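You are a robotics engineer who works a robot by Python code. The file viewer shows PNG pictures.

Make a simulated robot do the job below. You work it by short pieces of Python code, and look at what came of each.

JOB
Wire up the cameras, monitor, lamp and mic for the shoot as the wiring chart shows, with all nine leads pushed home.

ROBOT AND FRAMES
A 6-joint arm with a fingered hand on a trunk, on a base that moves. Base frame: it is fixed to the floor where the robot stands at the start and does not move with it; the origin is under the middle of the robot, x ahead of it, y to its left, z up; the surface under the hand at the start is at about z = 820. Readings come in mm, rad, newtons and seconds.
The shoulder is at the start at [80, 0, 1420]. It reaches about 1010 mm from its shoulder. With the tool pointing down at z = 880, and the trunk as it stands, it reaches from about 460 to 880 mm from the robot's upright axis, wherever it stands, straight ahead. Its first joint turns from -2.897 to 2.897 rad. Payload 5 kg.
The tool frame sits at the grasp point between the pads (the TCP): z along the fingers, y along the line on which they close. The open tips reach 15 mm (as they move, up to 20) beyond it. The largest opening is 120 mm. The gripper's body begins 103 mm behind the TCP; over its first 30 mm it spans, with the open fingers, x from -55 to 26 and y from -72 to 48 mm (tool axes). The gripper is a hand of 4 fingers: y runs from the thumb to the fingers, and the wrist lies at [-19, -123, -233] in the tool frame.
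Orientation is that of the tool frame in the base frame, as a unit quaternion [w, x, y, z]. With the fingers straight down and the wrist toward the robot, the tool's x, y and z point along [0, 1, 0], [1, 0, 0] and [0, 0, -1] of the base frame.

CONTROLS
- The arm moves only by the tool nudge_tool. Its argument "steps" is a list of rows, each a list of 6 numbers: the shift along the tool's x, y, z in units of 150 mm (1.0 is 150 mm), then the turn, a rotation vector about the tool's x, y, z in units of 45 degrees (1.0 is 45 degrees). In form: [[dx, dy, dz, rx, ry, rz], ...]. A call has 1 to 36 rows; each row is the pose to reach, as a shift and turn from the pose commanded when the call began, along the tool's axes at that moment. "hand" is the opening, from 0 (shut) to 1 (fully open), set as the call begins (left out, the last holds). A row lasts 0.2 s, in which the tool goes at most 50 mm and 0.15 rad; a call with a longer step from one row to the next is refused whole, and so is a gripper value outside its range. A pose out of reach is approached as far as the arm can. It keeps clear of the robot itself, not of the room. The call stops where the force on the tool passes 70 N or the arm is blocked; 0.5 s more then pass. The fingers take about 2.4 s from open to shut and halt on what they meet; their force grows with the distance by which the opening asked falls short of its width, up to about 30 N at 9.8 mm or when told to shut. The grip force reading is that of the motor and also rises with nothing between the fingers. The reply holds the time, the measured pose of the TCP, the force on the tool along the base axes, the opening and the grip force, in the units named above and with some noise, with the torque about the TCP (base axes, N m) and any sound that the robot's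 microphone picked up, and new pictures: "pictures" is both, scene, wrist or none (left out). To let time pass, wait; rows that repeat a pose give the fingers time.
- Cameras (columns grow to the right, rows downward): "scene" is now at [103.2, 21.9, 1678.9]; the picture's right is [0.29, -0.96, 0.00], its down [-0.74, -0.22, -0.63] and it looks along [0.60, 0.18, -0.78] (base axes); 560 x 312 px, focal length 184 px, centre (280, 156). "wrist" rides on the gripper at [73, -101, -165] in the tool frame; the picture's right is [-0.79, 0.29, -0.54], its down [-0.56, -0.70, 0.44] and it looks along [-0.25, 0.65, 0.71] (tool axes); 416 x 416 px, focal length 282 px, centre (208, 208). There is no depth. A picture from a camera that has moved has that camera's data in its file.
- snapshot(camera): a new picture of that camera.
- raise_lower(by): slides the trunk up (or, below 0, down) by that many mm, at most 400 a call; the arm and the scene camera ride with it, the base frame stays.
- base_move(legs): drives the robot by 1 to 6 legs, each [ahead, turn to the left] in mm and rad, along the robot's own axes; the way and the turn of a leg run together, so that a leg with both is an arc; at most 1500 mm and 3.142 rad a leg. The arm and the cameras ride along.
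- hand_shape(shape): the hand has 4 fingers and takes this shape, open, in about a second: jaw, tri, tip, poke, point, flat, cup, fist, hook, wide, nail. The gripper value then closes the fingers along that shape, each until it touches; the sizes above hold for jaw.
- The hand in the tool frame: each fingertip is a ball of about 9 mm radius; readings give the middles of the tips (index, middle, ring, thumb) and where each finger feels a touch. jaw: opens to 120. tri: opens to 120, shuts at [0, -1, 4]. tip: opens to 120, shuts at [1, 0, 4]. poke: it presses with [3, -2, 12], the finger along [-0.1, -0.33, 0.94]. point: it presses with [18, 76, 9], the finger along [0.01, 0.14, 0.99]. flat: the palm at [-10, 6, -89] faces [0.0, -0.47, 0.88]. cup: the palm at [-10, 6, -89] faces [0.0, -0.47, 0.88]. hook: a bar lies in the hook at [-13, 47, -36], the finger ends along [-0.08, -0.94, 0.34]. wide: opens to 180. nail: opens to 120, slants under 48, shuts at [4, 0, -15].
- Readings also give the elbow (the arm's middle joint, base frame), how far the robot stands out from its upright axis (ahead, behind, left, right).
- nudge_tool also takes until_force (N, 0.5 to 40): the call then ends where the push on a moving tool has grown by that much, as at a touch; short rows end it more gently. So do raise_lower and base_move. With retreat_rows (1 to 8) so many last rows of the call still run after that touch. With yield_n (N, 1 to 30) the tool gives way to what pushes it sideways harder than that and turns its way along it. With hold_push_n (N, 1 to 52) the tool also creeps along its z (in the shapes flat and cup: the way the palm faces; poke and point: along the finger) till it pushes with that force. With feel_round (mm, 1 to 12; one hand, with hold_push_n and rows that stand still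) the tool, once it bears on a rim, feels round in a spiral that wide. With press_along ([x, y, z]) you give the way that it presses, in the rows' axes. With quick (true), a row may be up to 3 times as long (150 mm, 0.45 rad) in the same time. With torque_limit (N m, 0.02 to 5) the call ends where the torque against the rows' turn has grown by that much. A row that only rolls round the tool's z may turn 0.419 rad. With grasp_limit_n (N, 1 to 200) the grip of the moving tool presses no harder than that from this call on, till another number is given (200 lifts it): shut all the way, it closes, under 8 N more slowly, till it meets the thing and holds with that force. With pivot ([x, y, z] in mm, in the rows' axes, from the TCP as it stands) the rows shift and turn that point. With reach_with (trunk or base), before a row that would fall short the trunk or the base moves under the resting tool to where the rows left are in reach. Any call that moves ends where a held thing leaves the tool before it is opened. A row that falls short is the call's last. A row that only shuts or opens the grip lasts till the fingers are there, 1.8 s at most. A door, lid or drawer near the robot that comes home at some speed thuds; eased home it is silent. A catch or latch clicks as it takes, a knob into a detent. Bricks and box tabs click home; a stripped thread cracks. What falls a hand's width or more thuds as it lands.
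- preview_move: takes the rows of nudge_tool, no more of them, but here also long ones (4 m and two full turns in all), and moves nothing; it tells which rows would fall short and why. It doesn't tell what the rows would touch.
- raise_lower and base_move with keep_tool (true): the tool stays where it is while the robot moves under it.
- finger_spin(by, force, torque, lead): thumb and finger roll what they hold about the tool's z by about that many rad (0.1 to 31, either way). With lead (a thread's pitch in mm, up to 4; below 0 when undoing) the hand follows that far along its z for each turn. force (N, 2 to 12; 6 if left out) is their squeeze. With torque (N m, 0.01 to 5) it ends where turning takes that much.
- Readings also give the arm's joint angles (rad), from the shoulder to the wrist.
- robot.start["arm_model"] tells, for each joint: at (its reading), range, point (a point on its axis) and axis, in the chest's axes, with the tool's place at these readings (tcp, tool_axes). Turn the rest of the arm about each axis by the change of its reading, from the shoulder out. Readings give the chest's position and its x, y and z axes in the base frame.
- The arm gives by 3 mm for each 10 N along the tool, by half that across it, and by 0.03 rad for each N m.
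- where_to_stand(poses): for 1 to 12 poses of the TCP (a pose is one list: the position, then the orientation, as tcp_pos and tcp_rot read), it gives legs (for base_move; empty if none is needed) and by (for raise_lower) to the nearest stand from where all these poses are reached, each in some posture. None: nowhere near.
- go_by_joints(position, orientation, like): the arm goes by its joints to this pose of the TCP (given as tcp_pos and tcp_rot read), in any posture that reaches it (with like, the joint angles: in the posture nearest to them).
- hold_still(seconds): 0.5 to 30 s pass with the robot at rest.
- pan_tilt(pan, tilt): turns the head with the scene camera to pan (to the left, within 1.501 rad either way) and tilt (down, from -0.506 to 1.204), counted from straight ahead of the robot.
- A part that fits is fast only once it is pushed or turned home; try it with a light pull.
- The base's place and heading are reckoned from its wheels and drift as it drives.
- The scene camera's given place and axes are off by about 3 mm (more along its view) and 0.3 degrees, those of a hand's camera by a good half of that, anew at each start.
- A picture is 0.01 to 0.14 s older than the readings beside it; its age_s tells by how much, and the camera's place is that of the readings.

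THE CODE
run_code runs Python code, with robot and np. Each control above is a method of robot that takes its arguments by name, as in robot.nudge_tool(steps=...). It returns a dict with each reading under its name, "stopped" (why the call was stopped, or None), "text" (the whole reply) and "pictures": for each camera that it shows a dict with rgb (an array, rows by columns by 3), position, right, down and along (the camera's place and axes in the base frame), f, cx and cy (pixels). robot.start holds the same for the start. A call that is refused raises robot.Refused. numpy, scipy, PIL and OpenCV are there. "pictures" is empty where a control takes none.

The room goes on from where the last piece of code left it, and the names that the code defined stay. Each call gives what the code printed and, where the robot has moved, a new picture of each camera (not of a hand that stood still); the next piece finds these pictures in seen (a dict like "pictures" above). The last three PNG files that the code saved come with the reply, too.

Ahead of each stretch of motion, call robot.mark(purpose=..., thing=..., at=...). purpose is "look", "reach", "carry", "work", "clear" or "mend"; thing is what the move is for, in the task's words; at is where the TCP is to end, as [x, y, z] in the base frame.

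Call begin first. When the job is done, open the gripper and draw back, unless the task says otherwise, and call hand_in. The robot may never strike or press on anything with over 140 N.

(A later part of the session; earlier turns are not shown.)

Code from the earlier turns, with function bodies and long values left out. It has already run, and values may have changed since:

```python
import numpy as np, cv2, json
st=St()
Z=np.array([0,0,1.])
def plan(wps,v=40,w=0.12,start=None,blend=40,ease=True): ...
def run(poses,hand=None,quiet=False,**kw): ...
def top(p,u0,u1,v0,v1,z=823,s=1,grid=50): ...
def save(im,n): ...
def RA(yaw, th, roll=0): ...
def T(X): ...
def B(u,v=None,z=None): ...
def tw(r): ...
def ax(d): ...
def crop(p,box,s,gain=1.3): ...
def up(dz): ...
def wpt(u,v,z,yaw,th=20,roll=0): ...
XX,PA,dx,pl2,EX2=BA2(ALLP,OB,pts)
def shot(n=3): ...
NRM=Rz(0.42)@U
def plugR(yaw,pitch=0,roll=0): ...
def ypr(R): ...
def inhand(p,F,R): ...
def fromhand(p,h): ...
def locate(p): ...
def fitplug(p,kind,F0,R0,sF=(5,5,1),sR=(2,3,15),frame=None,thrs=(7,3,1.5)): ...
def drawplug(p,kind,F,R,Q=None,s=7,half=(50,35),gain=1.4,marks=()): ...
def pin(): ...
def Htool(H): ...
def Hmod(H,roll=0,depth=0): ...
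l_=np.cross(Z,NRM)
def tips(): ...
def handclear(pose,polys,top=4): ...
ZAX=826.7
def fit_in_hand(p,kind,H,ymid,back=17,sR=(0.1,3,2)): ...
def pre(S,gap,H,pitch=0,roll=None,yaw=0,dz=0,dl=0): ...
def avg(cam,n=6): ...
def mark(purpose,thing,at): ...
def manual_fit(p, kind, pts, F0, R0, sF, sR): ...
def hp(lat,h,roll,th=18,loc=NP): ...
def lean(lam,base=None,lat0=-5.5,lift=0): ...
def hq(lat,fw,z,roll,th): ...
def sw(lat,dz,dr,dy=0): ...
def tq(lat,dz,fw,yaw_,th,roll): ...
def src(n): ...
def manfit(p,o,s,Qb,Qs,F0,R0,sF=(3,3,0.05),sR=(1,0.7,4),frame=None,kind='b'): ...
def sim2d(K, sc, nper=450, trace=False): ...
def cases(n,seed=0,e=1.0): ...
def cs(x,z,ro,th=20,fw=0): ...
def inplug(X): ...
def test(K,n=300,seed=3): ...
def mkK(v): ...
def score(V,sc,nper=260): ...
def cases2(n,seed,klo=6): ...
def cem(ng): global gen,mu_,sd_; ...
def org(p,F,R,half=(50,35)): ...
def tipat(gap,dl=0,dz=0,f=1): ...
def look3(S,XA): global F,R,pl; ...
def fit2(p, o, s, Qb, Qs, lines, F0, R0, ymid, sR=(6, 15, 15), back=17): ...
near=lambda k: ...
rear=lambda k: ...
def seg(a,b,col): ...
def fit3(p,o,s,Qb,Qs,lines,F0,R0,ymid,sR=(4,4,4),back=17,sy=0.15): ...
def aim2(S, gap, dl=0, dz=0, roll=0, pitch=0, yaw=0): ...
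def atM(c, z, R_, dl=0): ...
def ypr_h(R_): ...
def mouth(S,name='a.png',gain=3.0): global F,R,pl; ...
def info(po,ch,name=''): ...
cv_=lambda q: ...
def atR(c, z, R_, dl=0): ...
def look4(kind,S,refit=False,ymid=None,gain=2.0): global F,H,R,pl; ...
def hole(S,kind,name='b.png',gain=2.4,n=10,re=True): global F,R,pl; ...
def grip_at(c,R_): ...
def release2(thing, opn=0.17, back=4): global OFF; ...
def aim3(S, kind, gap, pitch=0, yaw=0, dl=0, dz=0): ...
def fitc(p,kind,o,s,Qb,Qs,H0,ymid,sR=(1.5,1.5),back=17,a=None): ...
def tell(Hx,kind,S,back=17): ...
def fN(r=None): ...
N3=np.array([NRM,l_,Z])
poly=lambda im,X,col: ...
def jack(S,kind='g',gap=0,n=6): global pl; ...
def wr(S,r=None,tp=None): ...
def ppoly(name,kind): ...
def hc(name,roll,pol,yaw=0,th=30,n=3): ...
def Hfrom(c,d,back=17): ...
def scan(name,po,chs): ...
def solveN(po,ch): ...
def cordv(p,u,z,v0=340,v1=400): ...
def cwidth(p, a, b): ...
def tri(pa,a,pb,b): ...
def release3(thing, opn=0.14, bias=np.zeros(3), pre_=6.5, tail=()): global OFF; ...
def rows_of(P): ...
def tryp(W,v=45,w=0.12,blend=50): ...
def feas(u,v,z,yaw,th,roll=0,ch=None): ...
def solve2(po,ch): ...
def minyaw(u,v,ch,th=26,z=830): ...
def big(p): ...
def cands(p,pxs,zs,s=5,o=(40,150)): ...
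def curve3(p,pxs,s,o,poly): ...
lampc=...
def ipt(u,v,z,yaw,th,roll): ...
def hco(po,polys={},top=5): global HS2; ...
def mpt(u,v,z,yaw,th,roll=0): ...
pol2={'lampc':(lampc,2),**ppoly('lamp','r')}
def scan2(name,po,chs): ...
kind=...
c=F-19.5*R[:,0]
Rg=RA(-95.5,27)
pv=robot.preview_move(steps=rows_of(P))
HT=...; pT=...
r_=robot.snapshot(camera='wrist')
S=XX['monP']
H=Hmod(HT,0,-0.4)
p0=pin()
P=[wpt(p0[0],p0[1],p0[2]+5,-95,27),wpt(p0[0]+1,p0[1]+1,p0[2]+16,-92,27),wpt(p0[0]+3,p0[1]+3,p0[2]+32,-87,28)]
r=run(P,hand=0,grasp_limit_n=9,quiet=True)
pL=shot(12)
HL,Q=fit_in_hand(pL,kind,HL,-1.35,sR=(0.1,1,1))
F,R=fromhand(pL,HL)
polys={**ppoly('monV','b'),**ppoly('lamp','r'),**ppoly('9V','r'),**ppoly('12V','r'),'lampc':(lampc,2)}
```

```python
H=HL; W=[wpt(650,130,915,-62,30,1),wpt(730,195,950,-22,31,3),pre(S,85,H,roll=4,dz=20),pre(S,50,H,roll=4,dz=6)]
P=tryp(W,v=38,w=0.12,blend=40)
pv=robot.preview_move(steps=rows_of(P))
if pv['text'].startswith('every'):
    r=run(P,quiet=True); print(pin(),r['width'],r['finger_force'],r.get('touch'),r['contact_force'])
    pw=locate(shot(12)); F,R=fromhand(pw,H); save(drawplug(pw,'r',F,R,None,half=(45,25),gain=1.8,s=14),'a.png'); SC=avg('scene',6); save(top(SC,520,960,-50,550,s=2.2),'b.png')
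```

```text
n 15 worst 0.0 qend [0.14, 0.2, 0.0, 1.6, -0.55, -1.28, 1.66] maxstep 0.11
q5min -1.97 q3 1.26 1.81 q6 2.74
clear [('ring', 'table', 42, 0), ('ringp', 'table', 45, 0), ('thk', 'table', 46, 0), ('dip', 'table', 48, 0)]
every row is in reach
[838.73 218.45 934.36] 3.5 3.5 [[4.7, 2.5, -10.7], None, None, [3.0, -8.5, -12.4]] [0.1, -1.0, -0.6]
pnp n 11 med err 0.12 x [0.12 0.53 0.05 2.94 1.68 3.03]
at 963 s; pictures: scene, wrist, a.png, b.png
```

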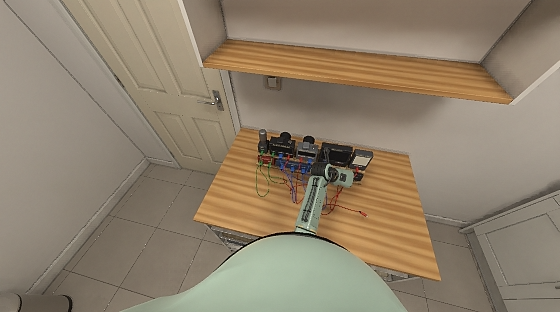

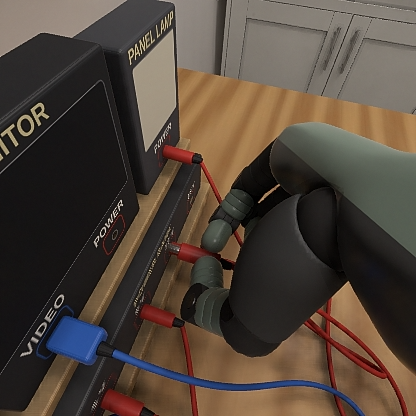

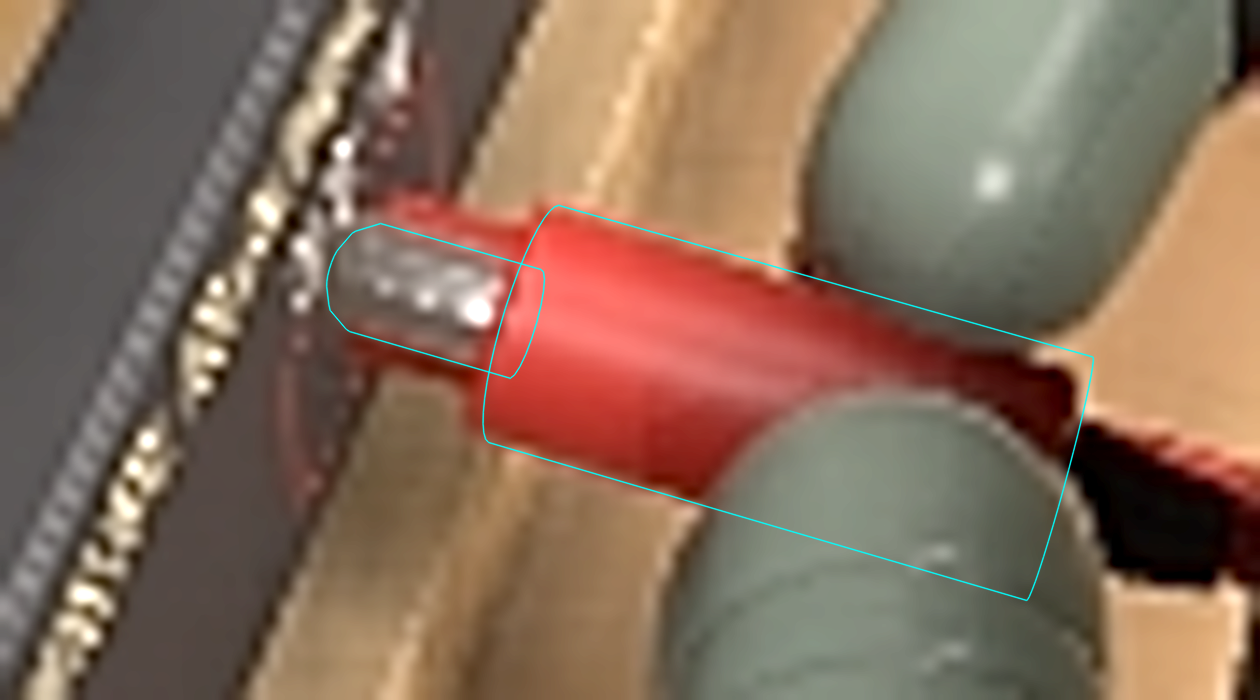

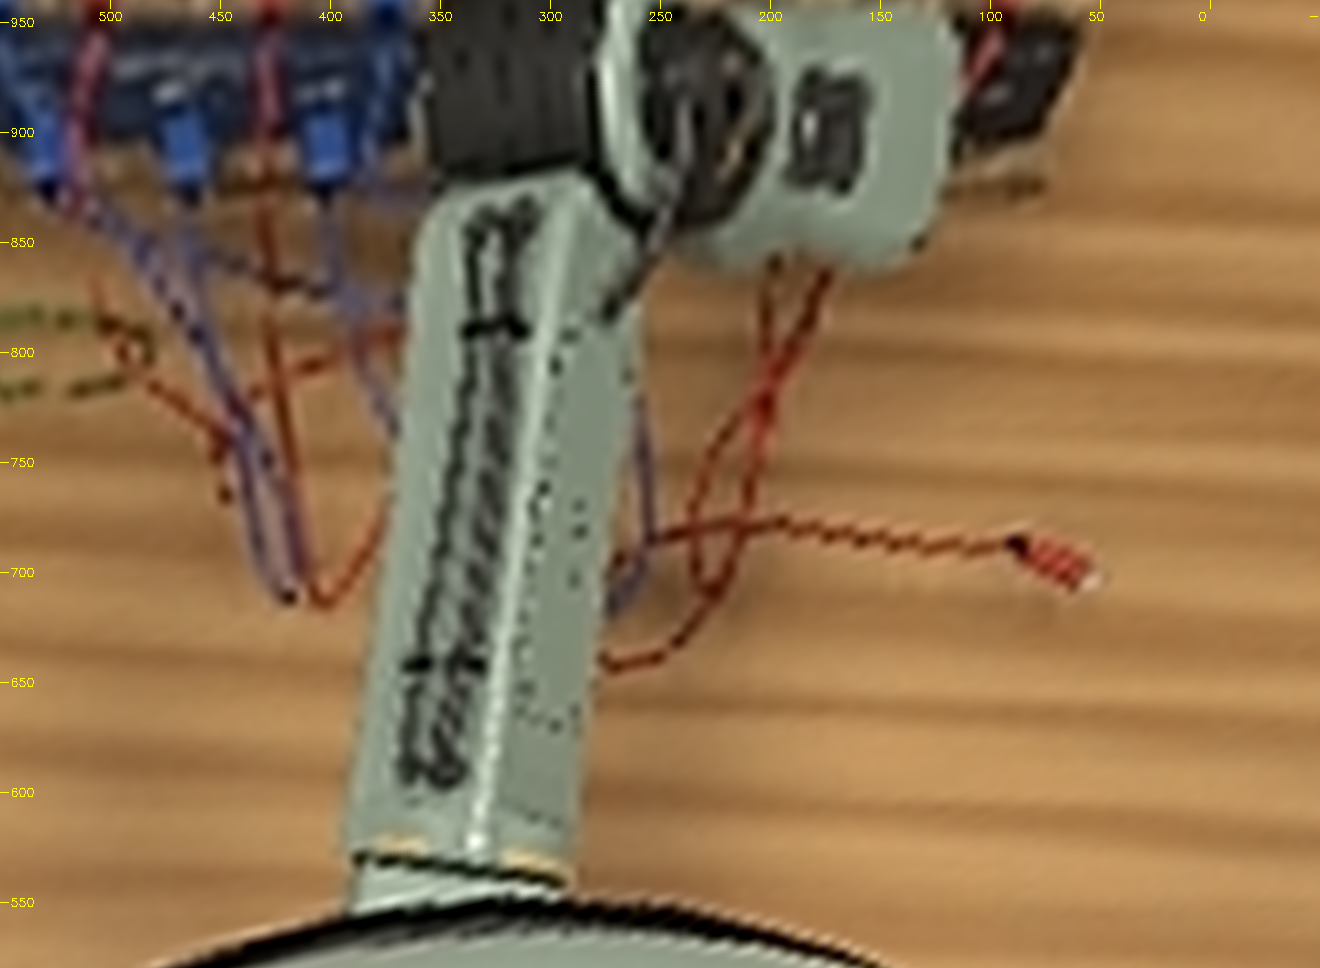

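```python
H=Hfrom([5.3,-1.4,-10.0],[0.897,-0.025,0.44])
P=plan([pre(S,25,H,roll=4)],v=12,w=0.04)
r=run(P,quiet=True); print(r['width'],r['finger_force'],r.get('touch'),r['contact_force'])
pl=locate(shot(14)); o=np.array([158,233]); save(crop(pl,(o[0],o[1],o[0]+72,o[1]+44),18,2.0),'b.png'); save(crop(pT,(o[0],o[1],o[0]+72,o[1]+44),18,1.4),'a.png')
```

```text
4.2 4.0 [[3.7, 2.3, -10.2], None, None, [2.2, -8.4, -12.1]] [-0.6, 0.5, -0.7]
pnp n 4 med err 1.52 x [ 0.07  0.09 -0.09  0.72  0.29  0.65]
at 964 s; pictures: scene, wrist, b.png, a.png
```

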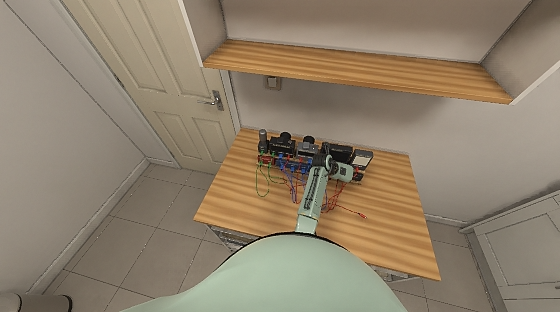

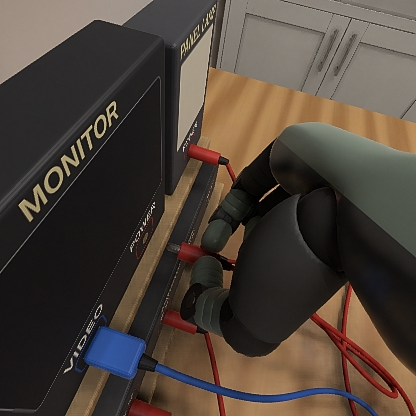

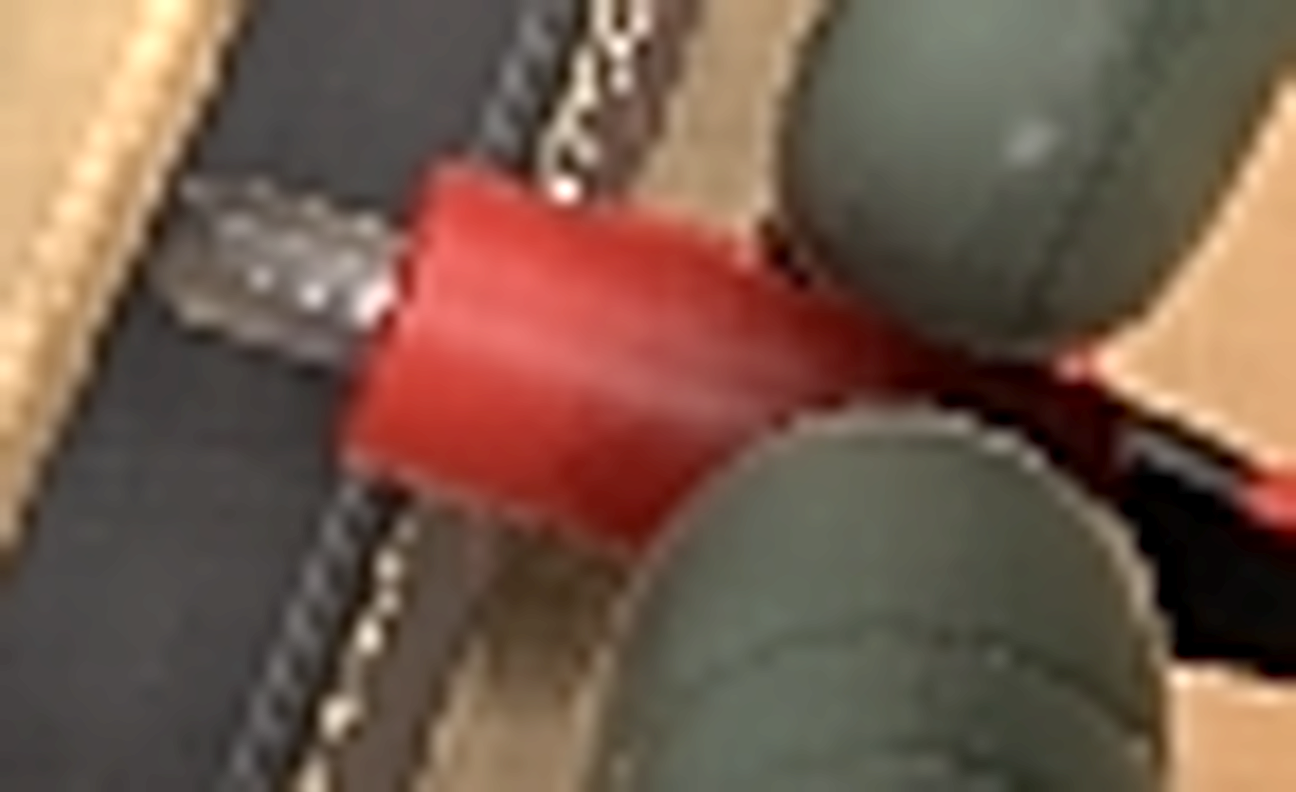

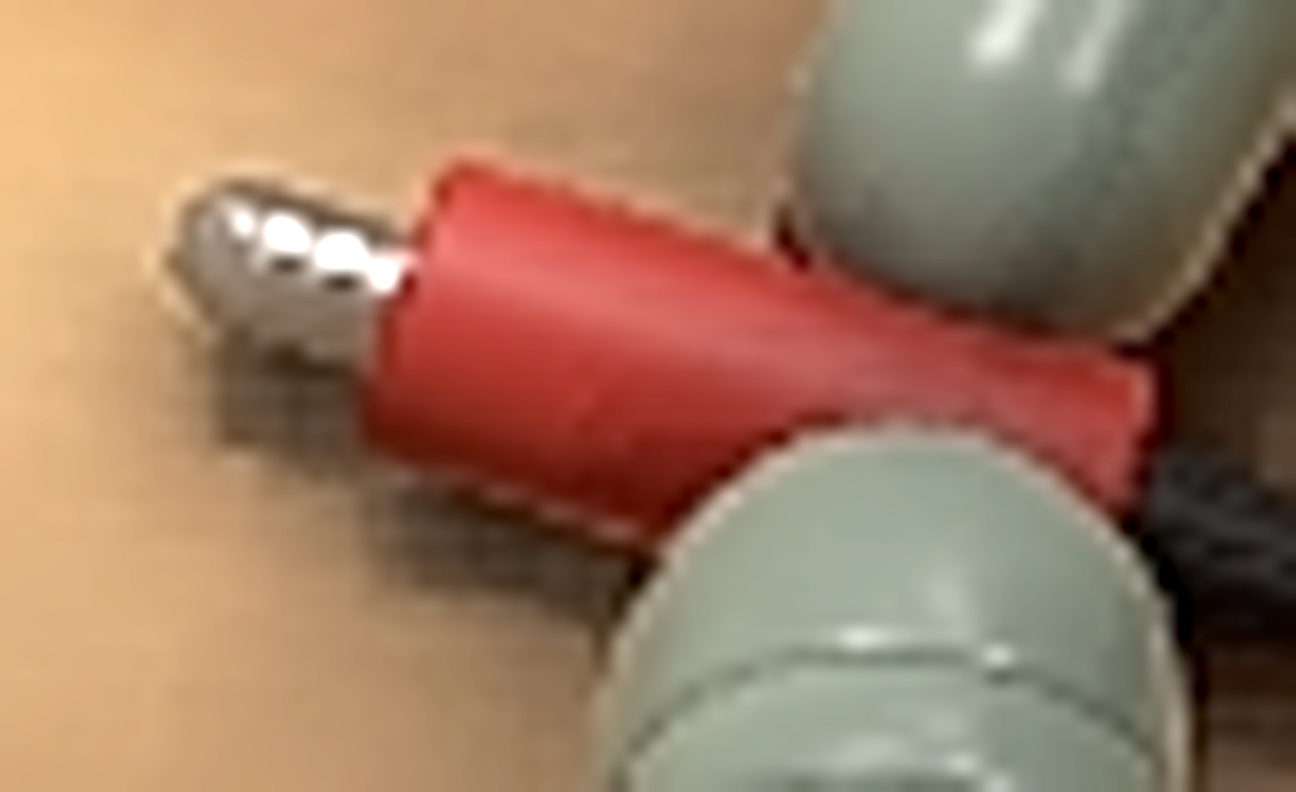

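```python
Qb=[(445,162),(520,182),(640,215),(1080,372),(420,185),(395,260),(350,380),(335,440),(380,476),(480,508),(560,533),(630,556),(1120,400),(1108,470)]
Qs=[(153,255),(170,205),(205,178),(260,176),(330,200),(390,222),(175,308),(240,335),(320,362)]
for sR in ((8,8),(5,1.0)):
    H4=fitc(pl,kind,o,18,Qb,Qs,H,-1.4,sR=sR); t=Htool(H4); F,R=fromhand(pl,H4); dv=F-pl['position']; d=S-F-10*R[:,0]
    print(sR,(t[0]-17*t[1][:,0]).round(1),t[1][:,0].round(3),'a',round(dv@R[:,0]/np.linalg.norm(dv),3),ypr(R),'to go',(N3@d).round(1))
H=H4; praw=shot(14); Fr_,Rr_=fromhand(praw,H); print('by readings alone',(N3@(S-Fr_-10*Rr_[:,0])).round(1)); o2=hole(S,kind,re=False)
```

```text
res [ 0.  -0.   0.4 -0.   0.2 -0.4 -0.1  0.3  0.3  0.1 -0.  -0.1 -0.4 -0.1
 -0.1 -0.3 -0.2  0.2  0.2  0.1 -0.   0.1  0.1] x [ 0.25 -1.04 -1.92  3.37 -3.8   0.08  0.2 ]
(8, 8) [ 5.3 -1.4 -9.1] [0.87 0.04 0.49] a 0.205 [-2.94 -3.88  3.8 ] to go [16.   1.2  3.2]
res [-0.1 -0.2  0.2 -0.2  0.3 -0.1  0.1  0.4  0.2  0.  -0.1 -0.1 -0.4  0.1
 -0.4 -0.5 -0.3  0.3  0.3  0.2 -0.1  0.2  0.1] x [ 0.25 -0.54 -0.93  0.56 -1.89  0.14  0.1 ]
(5, 1.0) [ 5.3 -1.4 -9.2] [0.89 0.01 0.45] a 0.147 [-1.22 -0.95  3.91] to go [16.   0.4  1.7]
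by readings alone [16.   0.7  1.4]
[-1.22 -0.95  3.91] tip to go: along 16.0 left 0.4 up 1.7
at 964 s; pictures: b.png
```

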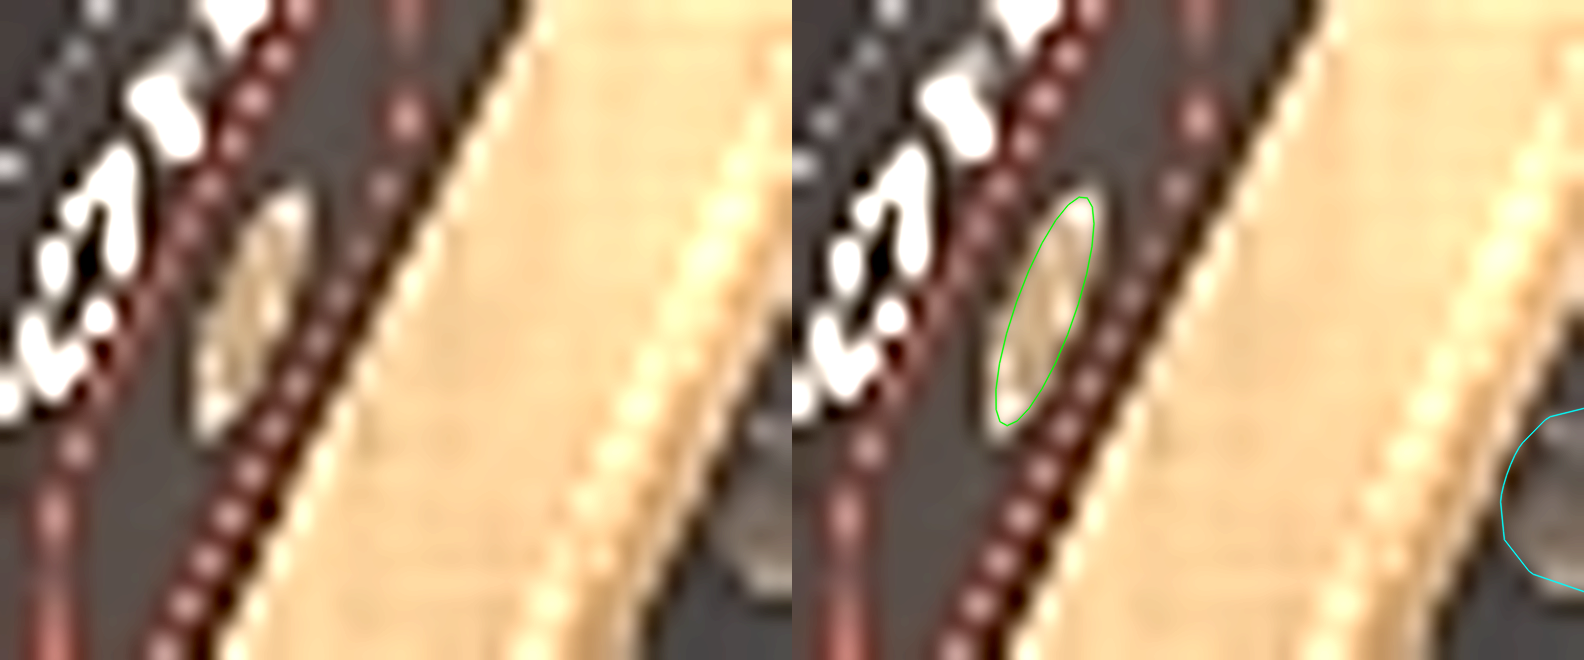

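```python
F,R=fromhand(pl,H); po=aim3(S,kind,3.3,dl=0.1,dz=0.1)
mark('work','red plug into MONITOR POWER',po[0]+13*NRM)
r=run(plan([po],v=7,w=0.03),until_force=3,quiet=True); print(fN(),r['width'],r['finger_force'])
o2=hole(S,kind,n=14); praw=shot(14); Fr_,Rr_=fromhand(praw,H); print('by readings alone',(N3@(S-Fr_-10*Rr_[:,0])).round(1))
```

```text
[-0.2  1.3 -0.1] 4.2 3.9
no matches
[0.01 0.25 4.29] tip to go: along 3.8 left 0.7 up 0.2
by readings alone [3.8 0.7 0.2]
at 965 s; pictures: scene, wrist, b.png
```

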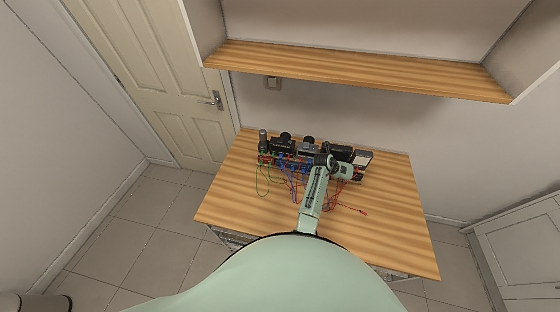

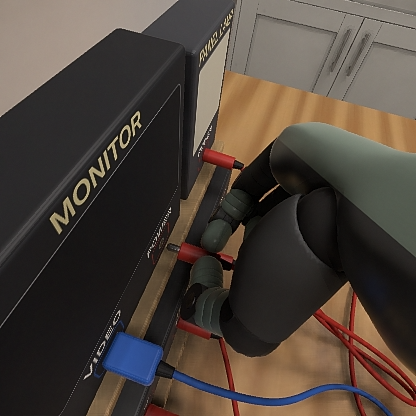

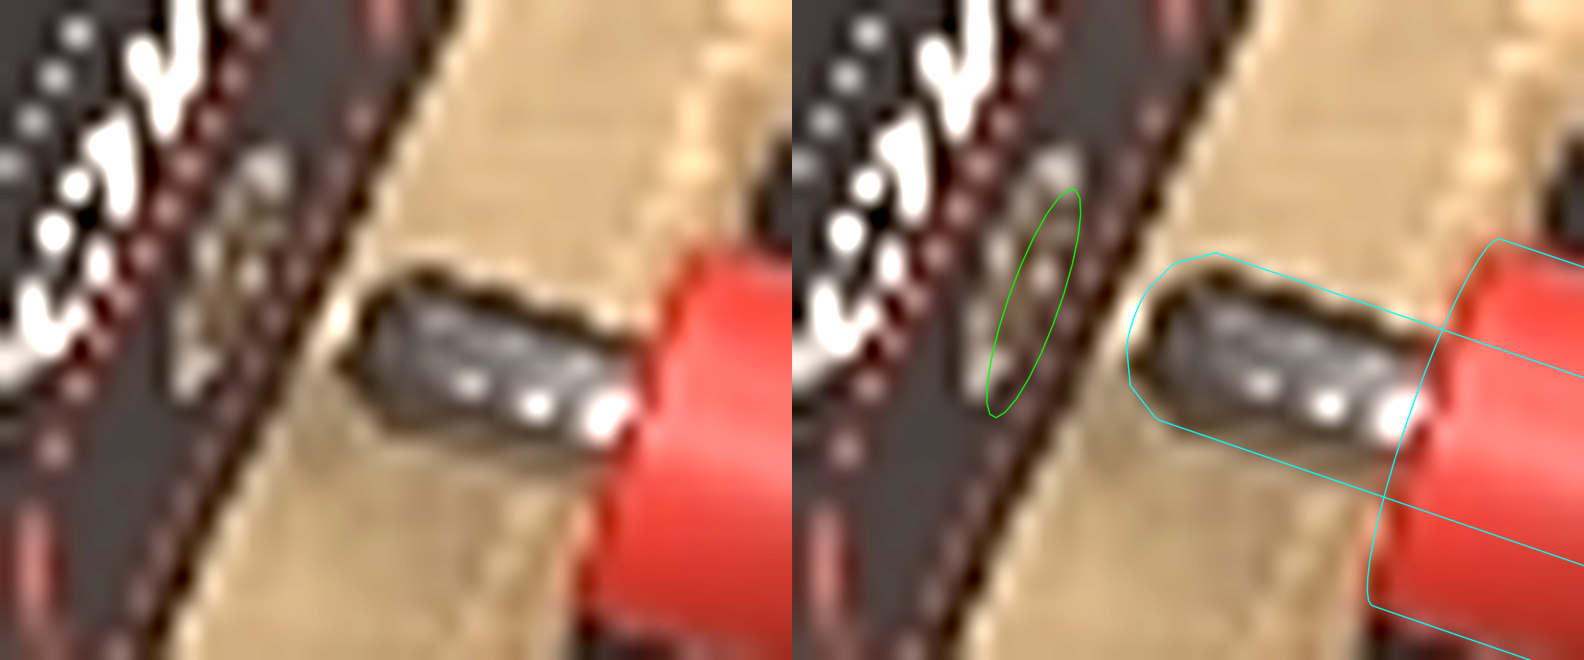

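```python
b0=st.cp-0.3*l_+0.65*Z
r=run([(b0+x*NRM,st.cR) for x in (1,2.2,3.4,4.5,5.6,6.7,7.8)],until_force=2.4,quiet=True); print(fN(),r['width'],r['finger_force'],(st.cp-b0)@NRM)
o2=hole(S,kind)
```

```text
STOPPED stopped in row 7: the force on the tool changed by as much as was asked; the commanded pose now lies on the row's line, as far along as the tool got
[0.5 0.2 0. ] 4.1 4.5 7.407872605327617
no matches
[-0.05  0.46  4.28] tip to go: along -4.2 left 1.3 up -1.4
at 967 s; pictures: scene, wrist, b.png
```

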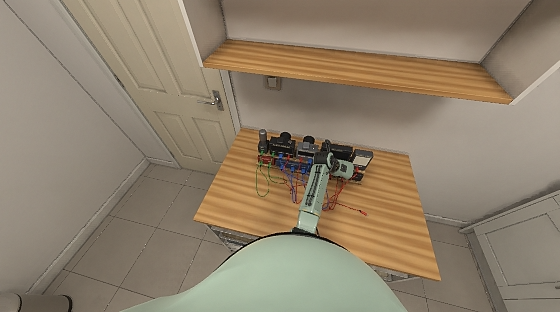

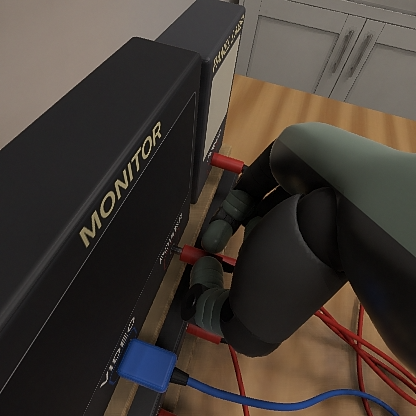

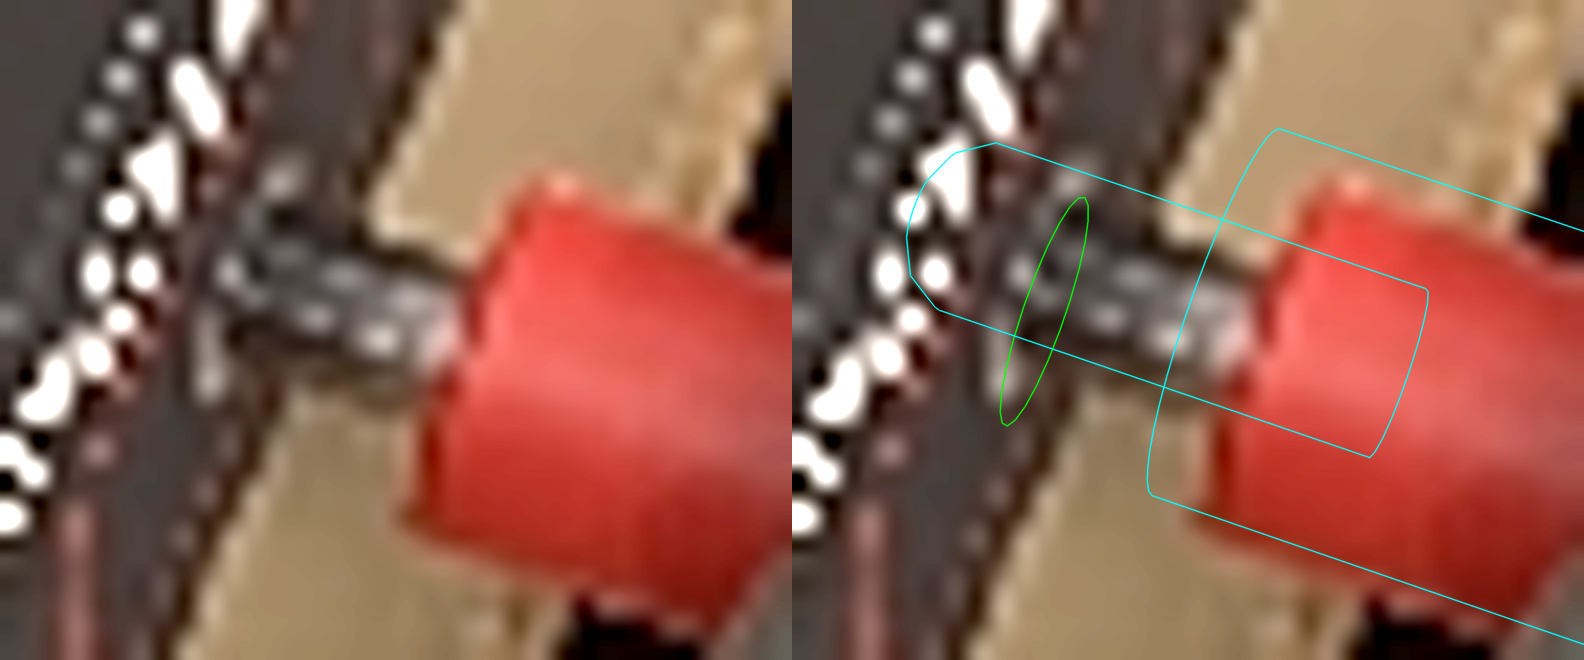

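```python
b1=st.cp.copy(); bias=2.0*l_+3.0*Z
r=run([(b1+bias*t,st.cR) for t in np.linspace(0.05,1,10)],hand=0,grasp_limit_n=200,hold_push_n=19,press_along=ax(NRM),quiet=True)
print(fN(),r['width'],r['finger_force'],(N3@(st.p-b1)).round(1))
print([l for l in r['text'].split('\n') if 'heard' in l])
jack(S,kind); print(wr(S))
```

```text
[-15.5  -0.6  -1.4] 2.4 29.7 [15.2  0.3  0.1]
['heard: snap']
no matches
touch [[-10.0, -6.0, -2.6], None, None, [-11.9, 4.9, -0.3]] BM [-12.8  -0.2   5.3]
(array([-15.5,  -0.6,  -1.4]), array([-6., 68.,  5.]))
at 970 s; pictures: scene, wrist, a.png
```

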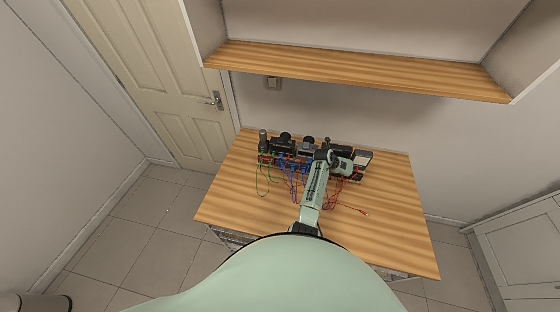

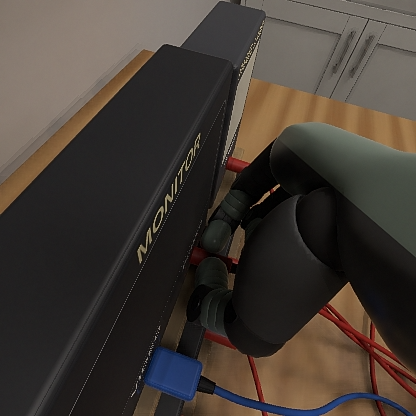

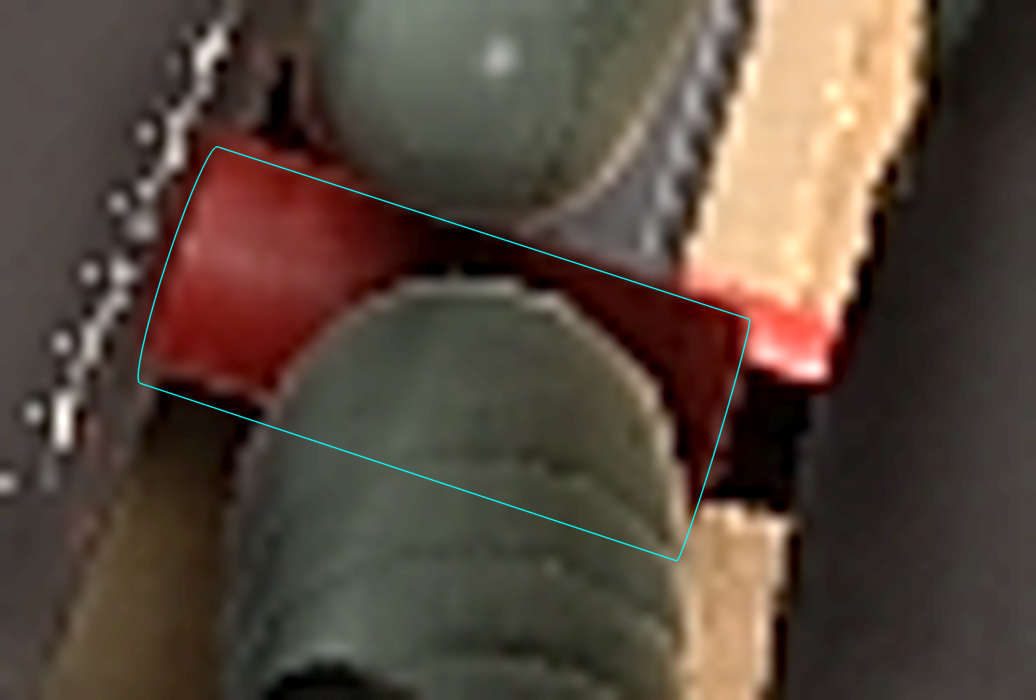

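```python
release3('red plug in MONITOR POWER',opn=0.14,bias=0.5*l_+1.0*Z,pre_=6.0,tail=[-42*NRM+34*Z-2*l_,-76*NRM+42*Z-14*l_])
SC=avg('scene',6); save(top(SC,520,960,-100,500,s=2.2),'b.png'); pw=locate(shot(6)); save(drawplug(pw,'r',S,plugR(0.42),None,half=(45,30),gain=2.0,s=12),'a.png'); print(pin(),st.q.round(2)); print([l for l in st.r['text'].split('\n') if 'reach' in l])
```

```text
resync [-5.4 -0.3 -0.3] force [0.5, 0.1, 0.0] None
pnp n 10 med err 0.34 x [-1.03  0.99  2.46  1.6   2.09  1.19]
[822.68 205.28 972.78] [ 0.18  0.22  0.    1.73 -0.51 -1.42  1.52]
[]
at 972 s; pictures: scene, wrist, b.png, a.png
```

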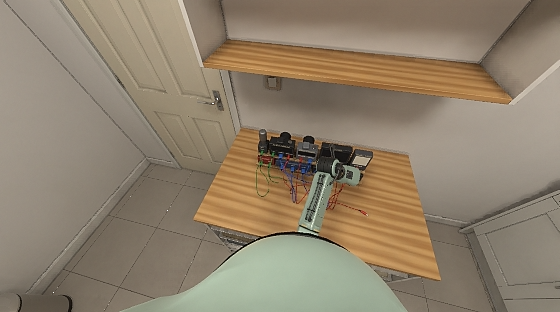

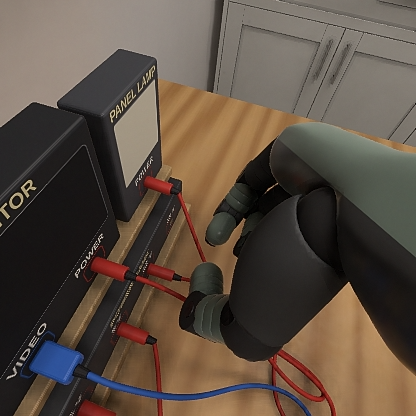

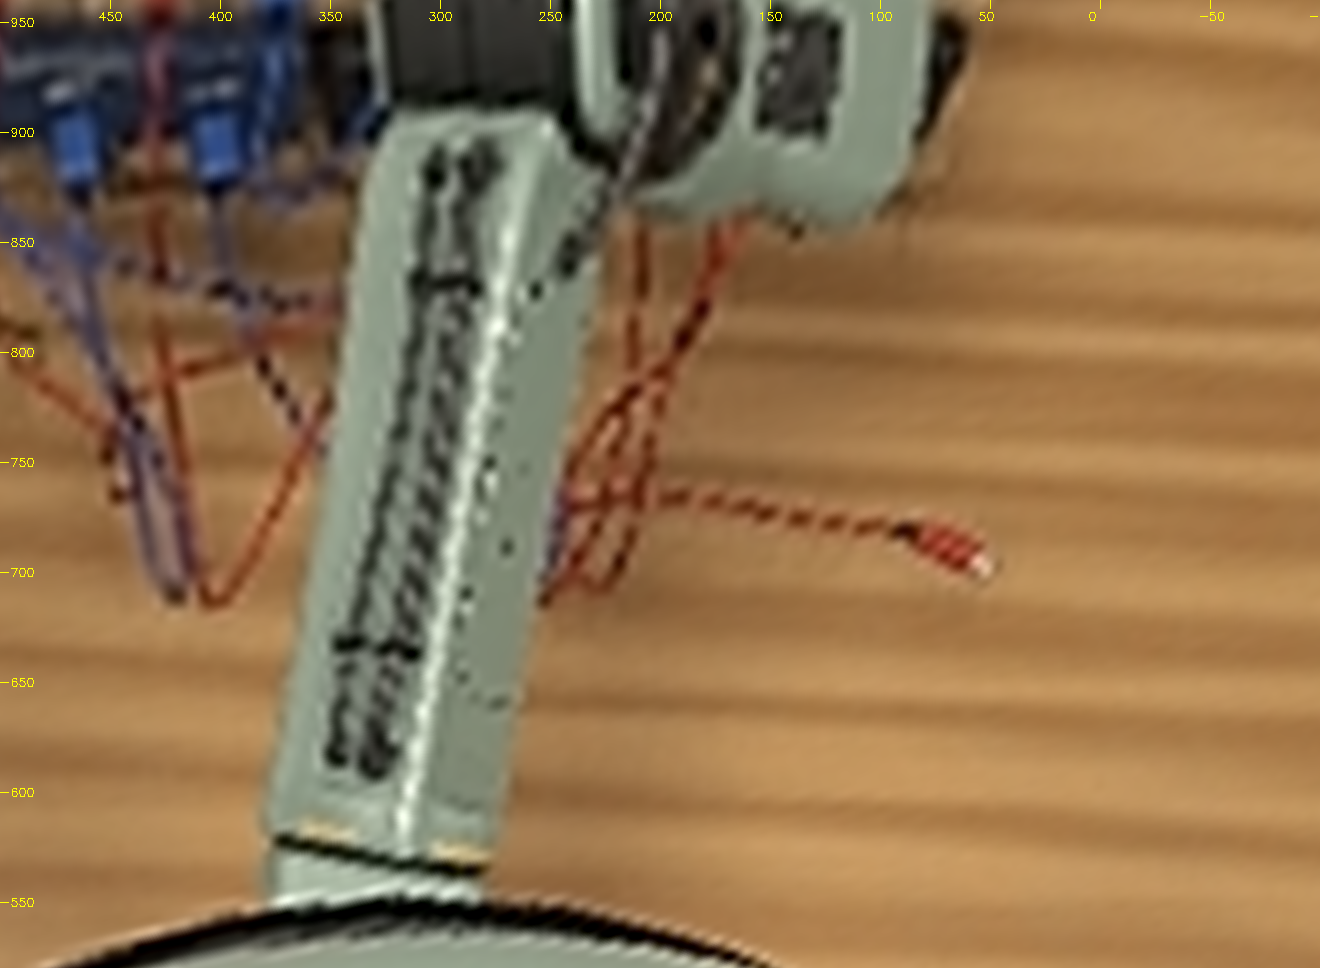

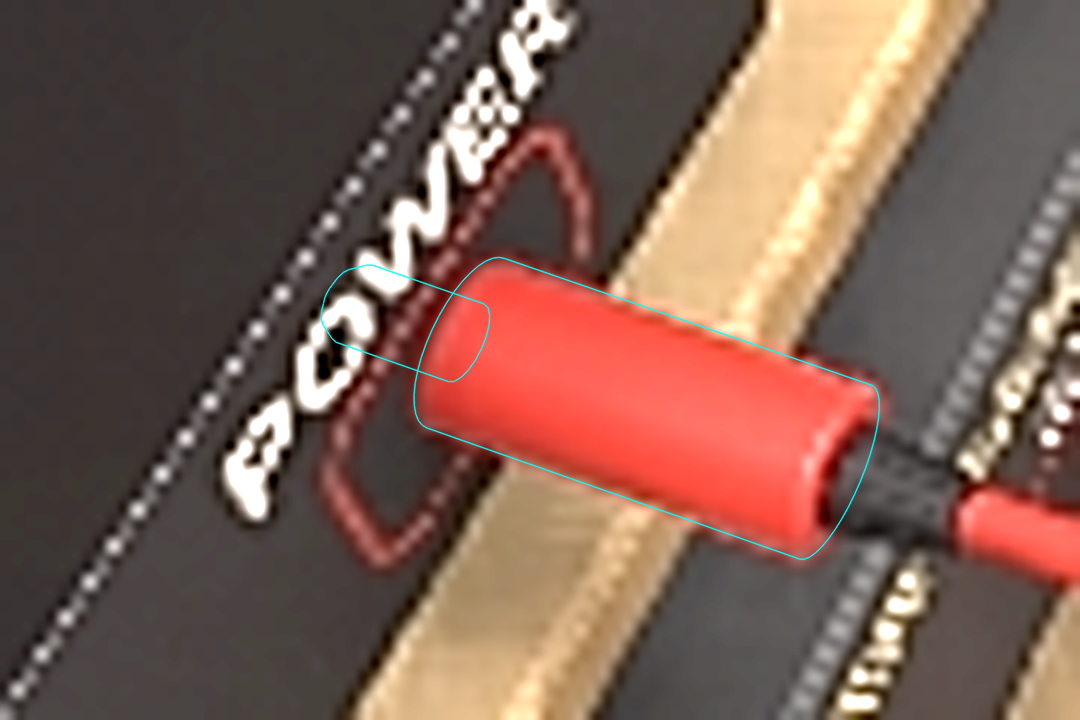

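```python
chs=[(z,up(z-st.chest[0][2])) for z in (1467,1450,1430,1410)]
for yaw in (-70,-76,-82,-88): scan2('r7 %d'%yaw,wpt(720,68,830,yaw,27),chs); scan2('    nose',wpt(706,50,832,yaw,27),chs)
scan2('15V',wpt(870,120,859,-5,27,15),chs)
W=[wpt(775,150,950,-35,30,2),wpt(712,70,890,-66,28),wpt(700,56,866,-72,27)]
P=tryp(W,v=42,w=0.12)
print(sorted(sum([handclear(po,pol2,top=2) for po in P],[]))[:4])
```

```text
r7 -70 1467:[0.72, -1.63, 2.74] 1450:[0.82, -1.68, 2.7] 1430:[0.92, -1.74, 2.65] 1410:[1.01, -1.79, 2.6]
    nose 1467:[0.8, -1.63, 2.69] 1450:[0.89, -1.68, 2.65] 1430:[0.98, -1.74, 2.6] 1410:[1.06, -1.79, 2.55]
r7 -76 1467:[0.55, -1.63, 2.87] 1450:[0.69, -1.7, 2.81] 1430:[0.8, -1.77, 2.75] 1410:[0.9, -1.83, 2.7]
    nose 1467:[0.65, -1.64, 2.81] 1450:[0.76, -1.71, 2.76] 1430:[0.87, -1.77, 2.7] 1410:[0.96, -1.82, 2.66]
r7 -82 1467:None 1450:[0.49, -1.68, 2.94] 1430:[0.66, -1.77, 2.87] 1410:[0.78, -1.84, 2.82]
    nose 1467:[0.43, -1.61, 2.95] 1450:[0.6, -1.71, 2.88] 1430:[0.74, -1.78, 2.82] 1410:[0.85, -1.85, 2.77]
r7 -88 1467:None 1450:None 1430:[0.45, -1.74, 3.0] 1410:[0.63, -1.84, 2.94]
    nose 1467:None 1450:None 1430:[0.57, -1.78, 2.94] 1410:[0.71, -1.86, 2.88]
15V 1467:[1.15, -1.09, 1.61] 1450:[1.21, -1.14, 1.59] 1430:[1.27, -1.2, 1.57] 1410:[1.32, -1.25, 1.55]
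n 12 worst 0.0 qend [0.35, 0.48, 0.0, 0.98, -0.72, -1.76, 2.63] maxstep 0.14
q5min -1.77 q3 0.98 1.71 q6 2.63
clear [('ring', 'table', 39, 11), ('thk', 'table', 43, 11), ('ringp', 'table', 43, 11), ('dip', 'table', 45, 11)]
every row is in reach
[(39, 'ring', 'table'), (43, 'ringp', 'table'), (47, 'ring', 'table'), (51, 'ringp', 'table')]
at 972 s; pictures: scene, wrist
```

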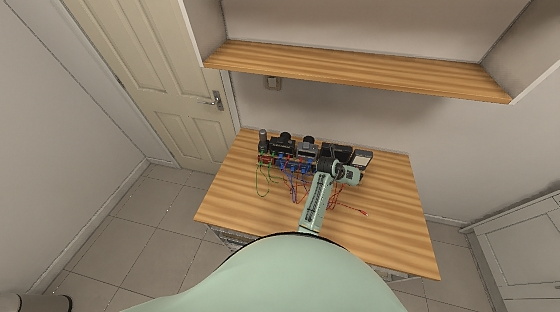

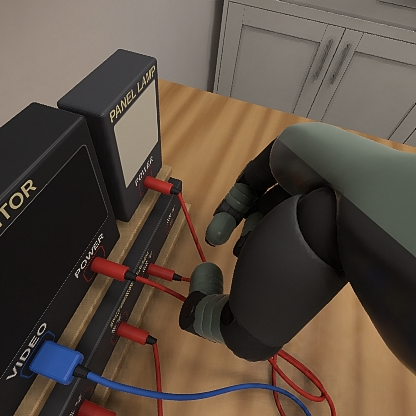

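```python
mark('reach','red plug for BANK 15 V',wpt(725,65,830,-70,27)[0])
r=run(P,hand=0.24,quiet=True); print(pin(),tips())
pw=shot(8); save(top(pw,660,770,10,130,z=826.7,s=6,grid=10),'b.png')
F,R,Q,e=fitplug(pw,'r',B(706,57,ZAX),plugR(-117),sF=(4,4,0.05),sR=(0.1,0.5,6),frame=np.eye(3),thrs=(12,7,3,1.5)); print(T(F),ypr(R),T(F-39*R[:,0]),e)
save(drawplug(pw,'r',F,R,Q,half=(65,50),gain=1.3,s=7),'a.png')
```

```text
[702.29  52.77 865.83] [[679.1, 44.0, 863.8], [695.6, 84.7, 894.5], [693.3, 107.9, 893.2], [724.3, 62.4, 866.1]]
[706.79  51.79 826.7 ] [-113.91   -0.      0.  ] [722.6   87.44 826.7 ] 0.8729569760566349
at 975 s; pictures: scene, wrist, b.png, a.png
```

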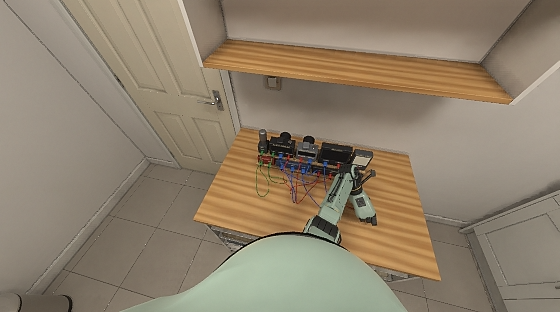

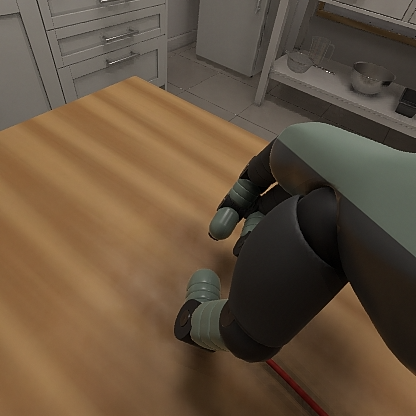

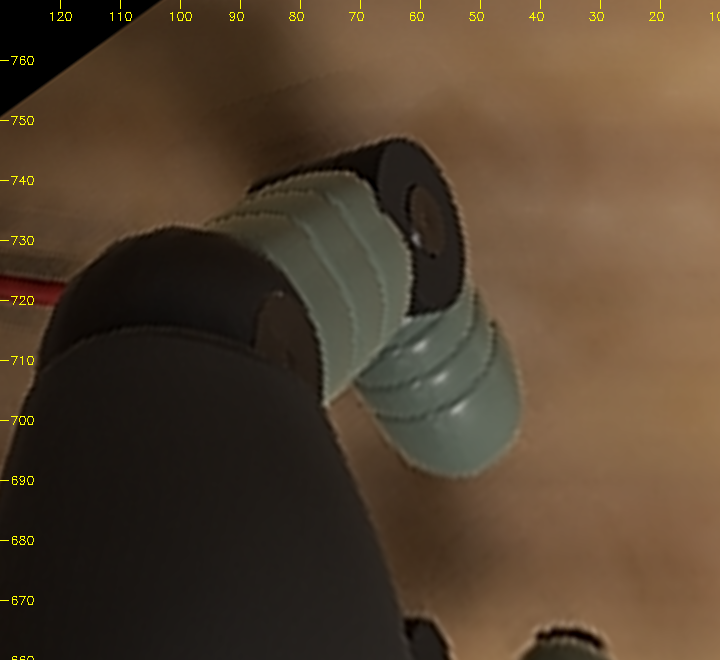

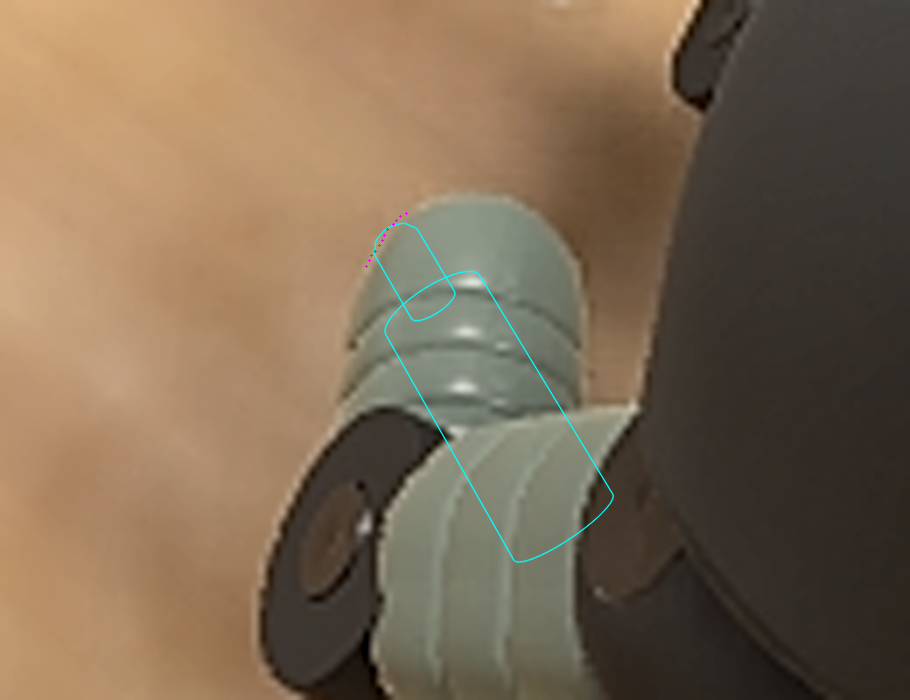

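```python
print(st.r['fingertips']); IT=np.array([4,23.8,-14.6]); a_=(-71,27,0)
r=run(plan([ipt(687,59,845,*a_)],v=14),quiet=True); print(tips())
pw=shot(8); save(top(pw,660,770,10,130,z=826.7,s=6,grid=10),'b.png')
F,R,Q,e=fitplug(pw,'r',B(704,59,ZAX),plugR(-115),sF=(4,4,0.05),sR=(0.1,0.5,6),frame=np.eye(3),thrs=(12,7,3,1.5)); print(T(F),ypr(R),T(F-39*R[:,0]),e)
save(drawplug(pw,'r',F,R,Q,half=(65,50),gain=1.3,s=7),'a.png')
```

```text
[[3.4, 24.8, -13.8], [-12.2, -3.9, -56.3], [-33.0, -9.1, -65.6], [1.7, -23.9, -17.2]]
[[688.4, 56.4, 844.5], [704.6, 97.3, 875.1], [702.0, 120.5, 873.9], [733.4, 75.2, 846.8]]
[707.21  54.77 826.7 ] [-113.68   -0.03    0.  ] [722.87  90.49 826.72] 0.37077998672933
at 976 s; pictures: scene, wrist, b.png, a.png
```

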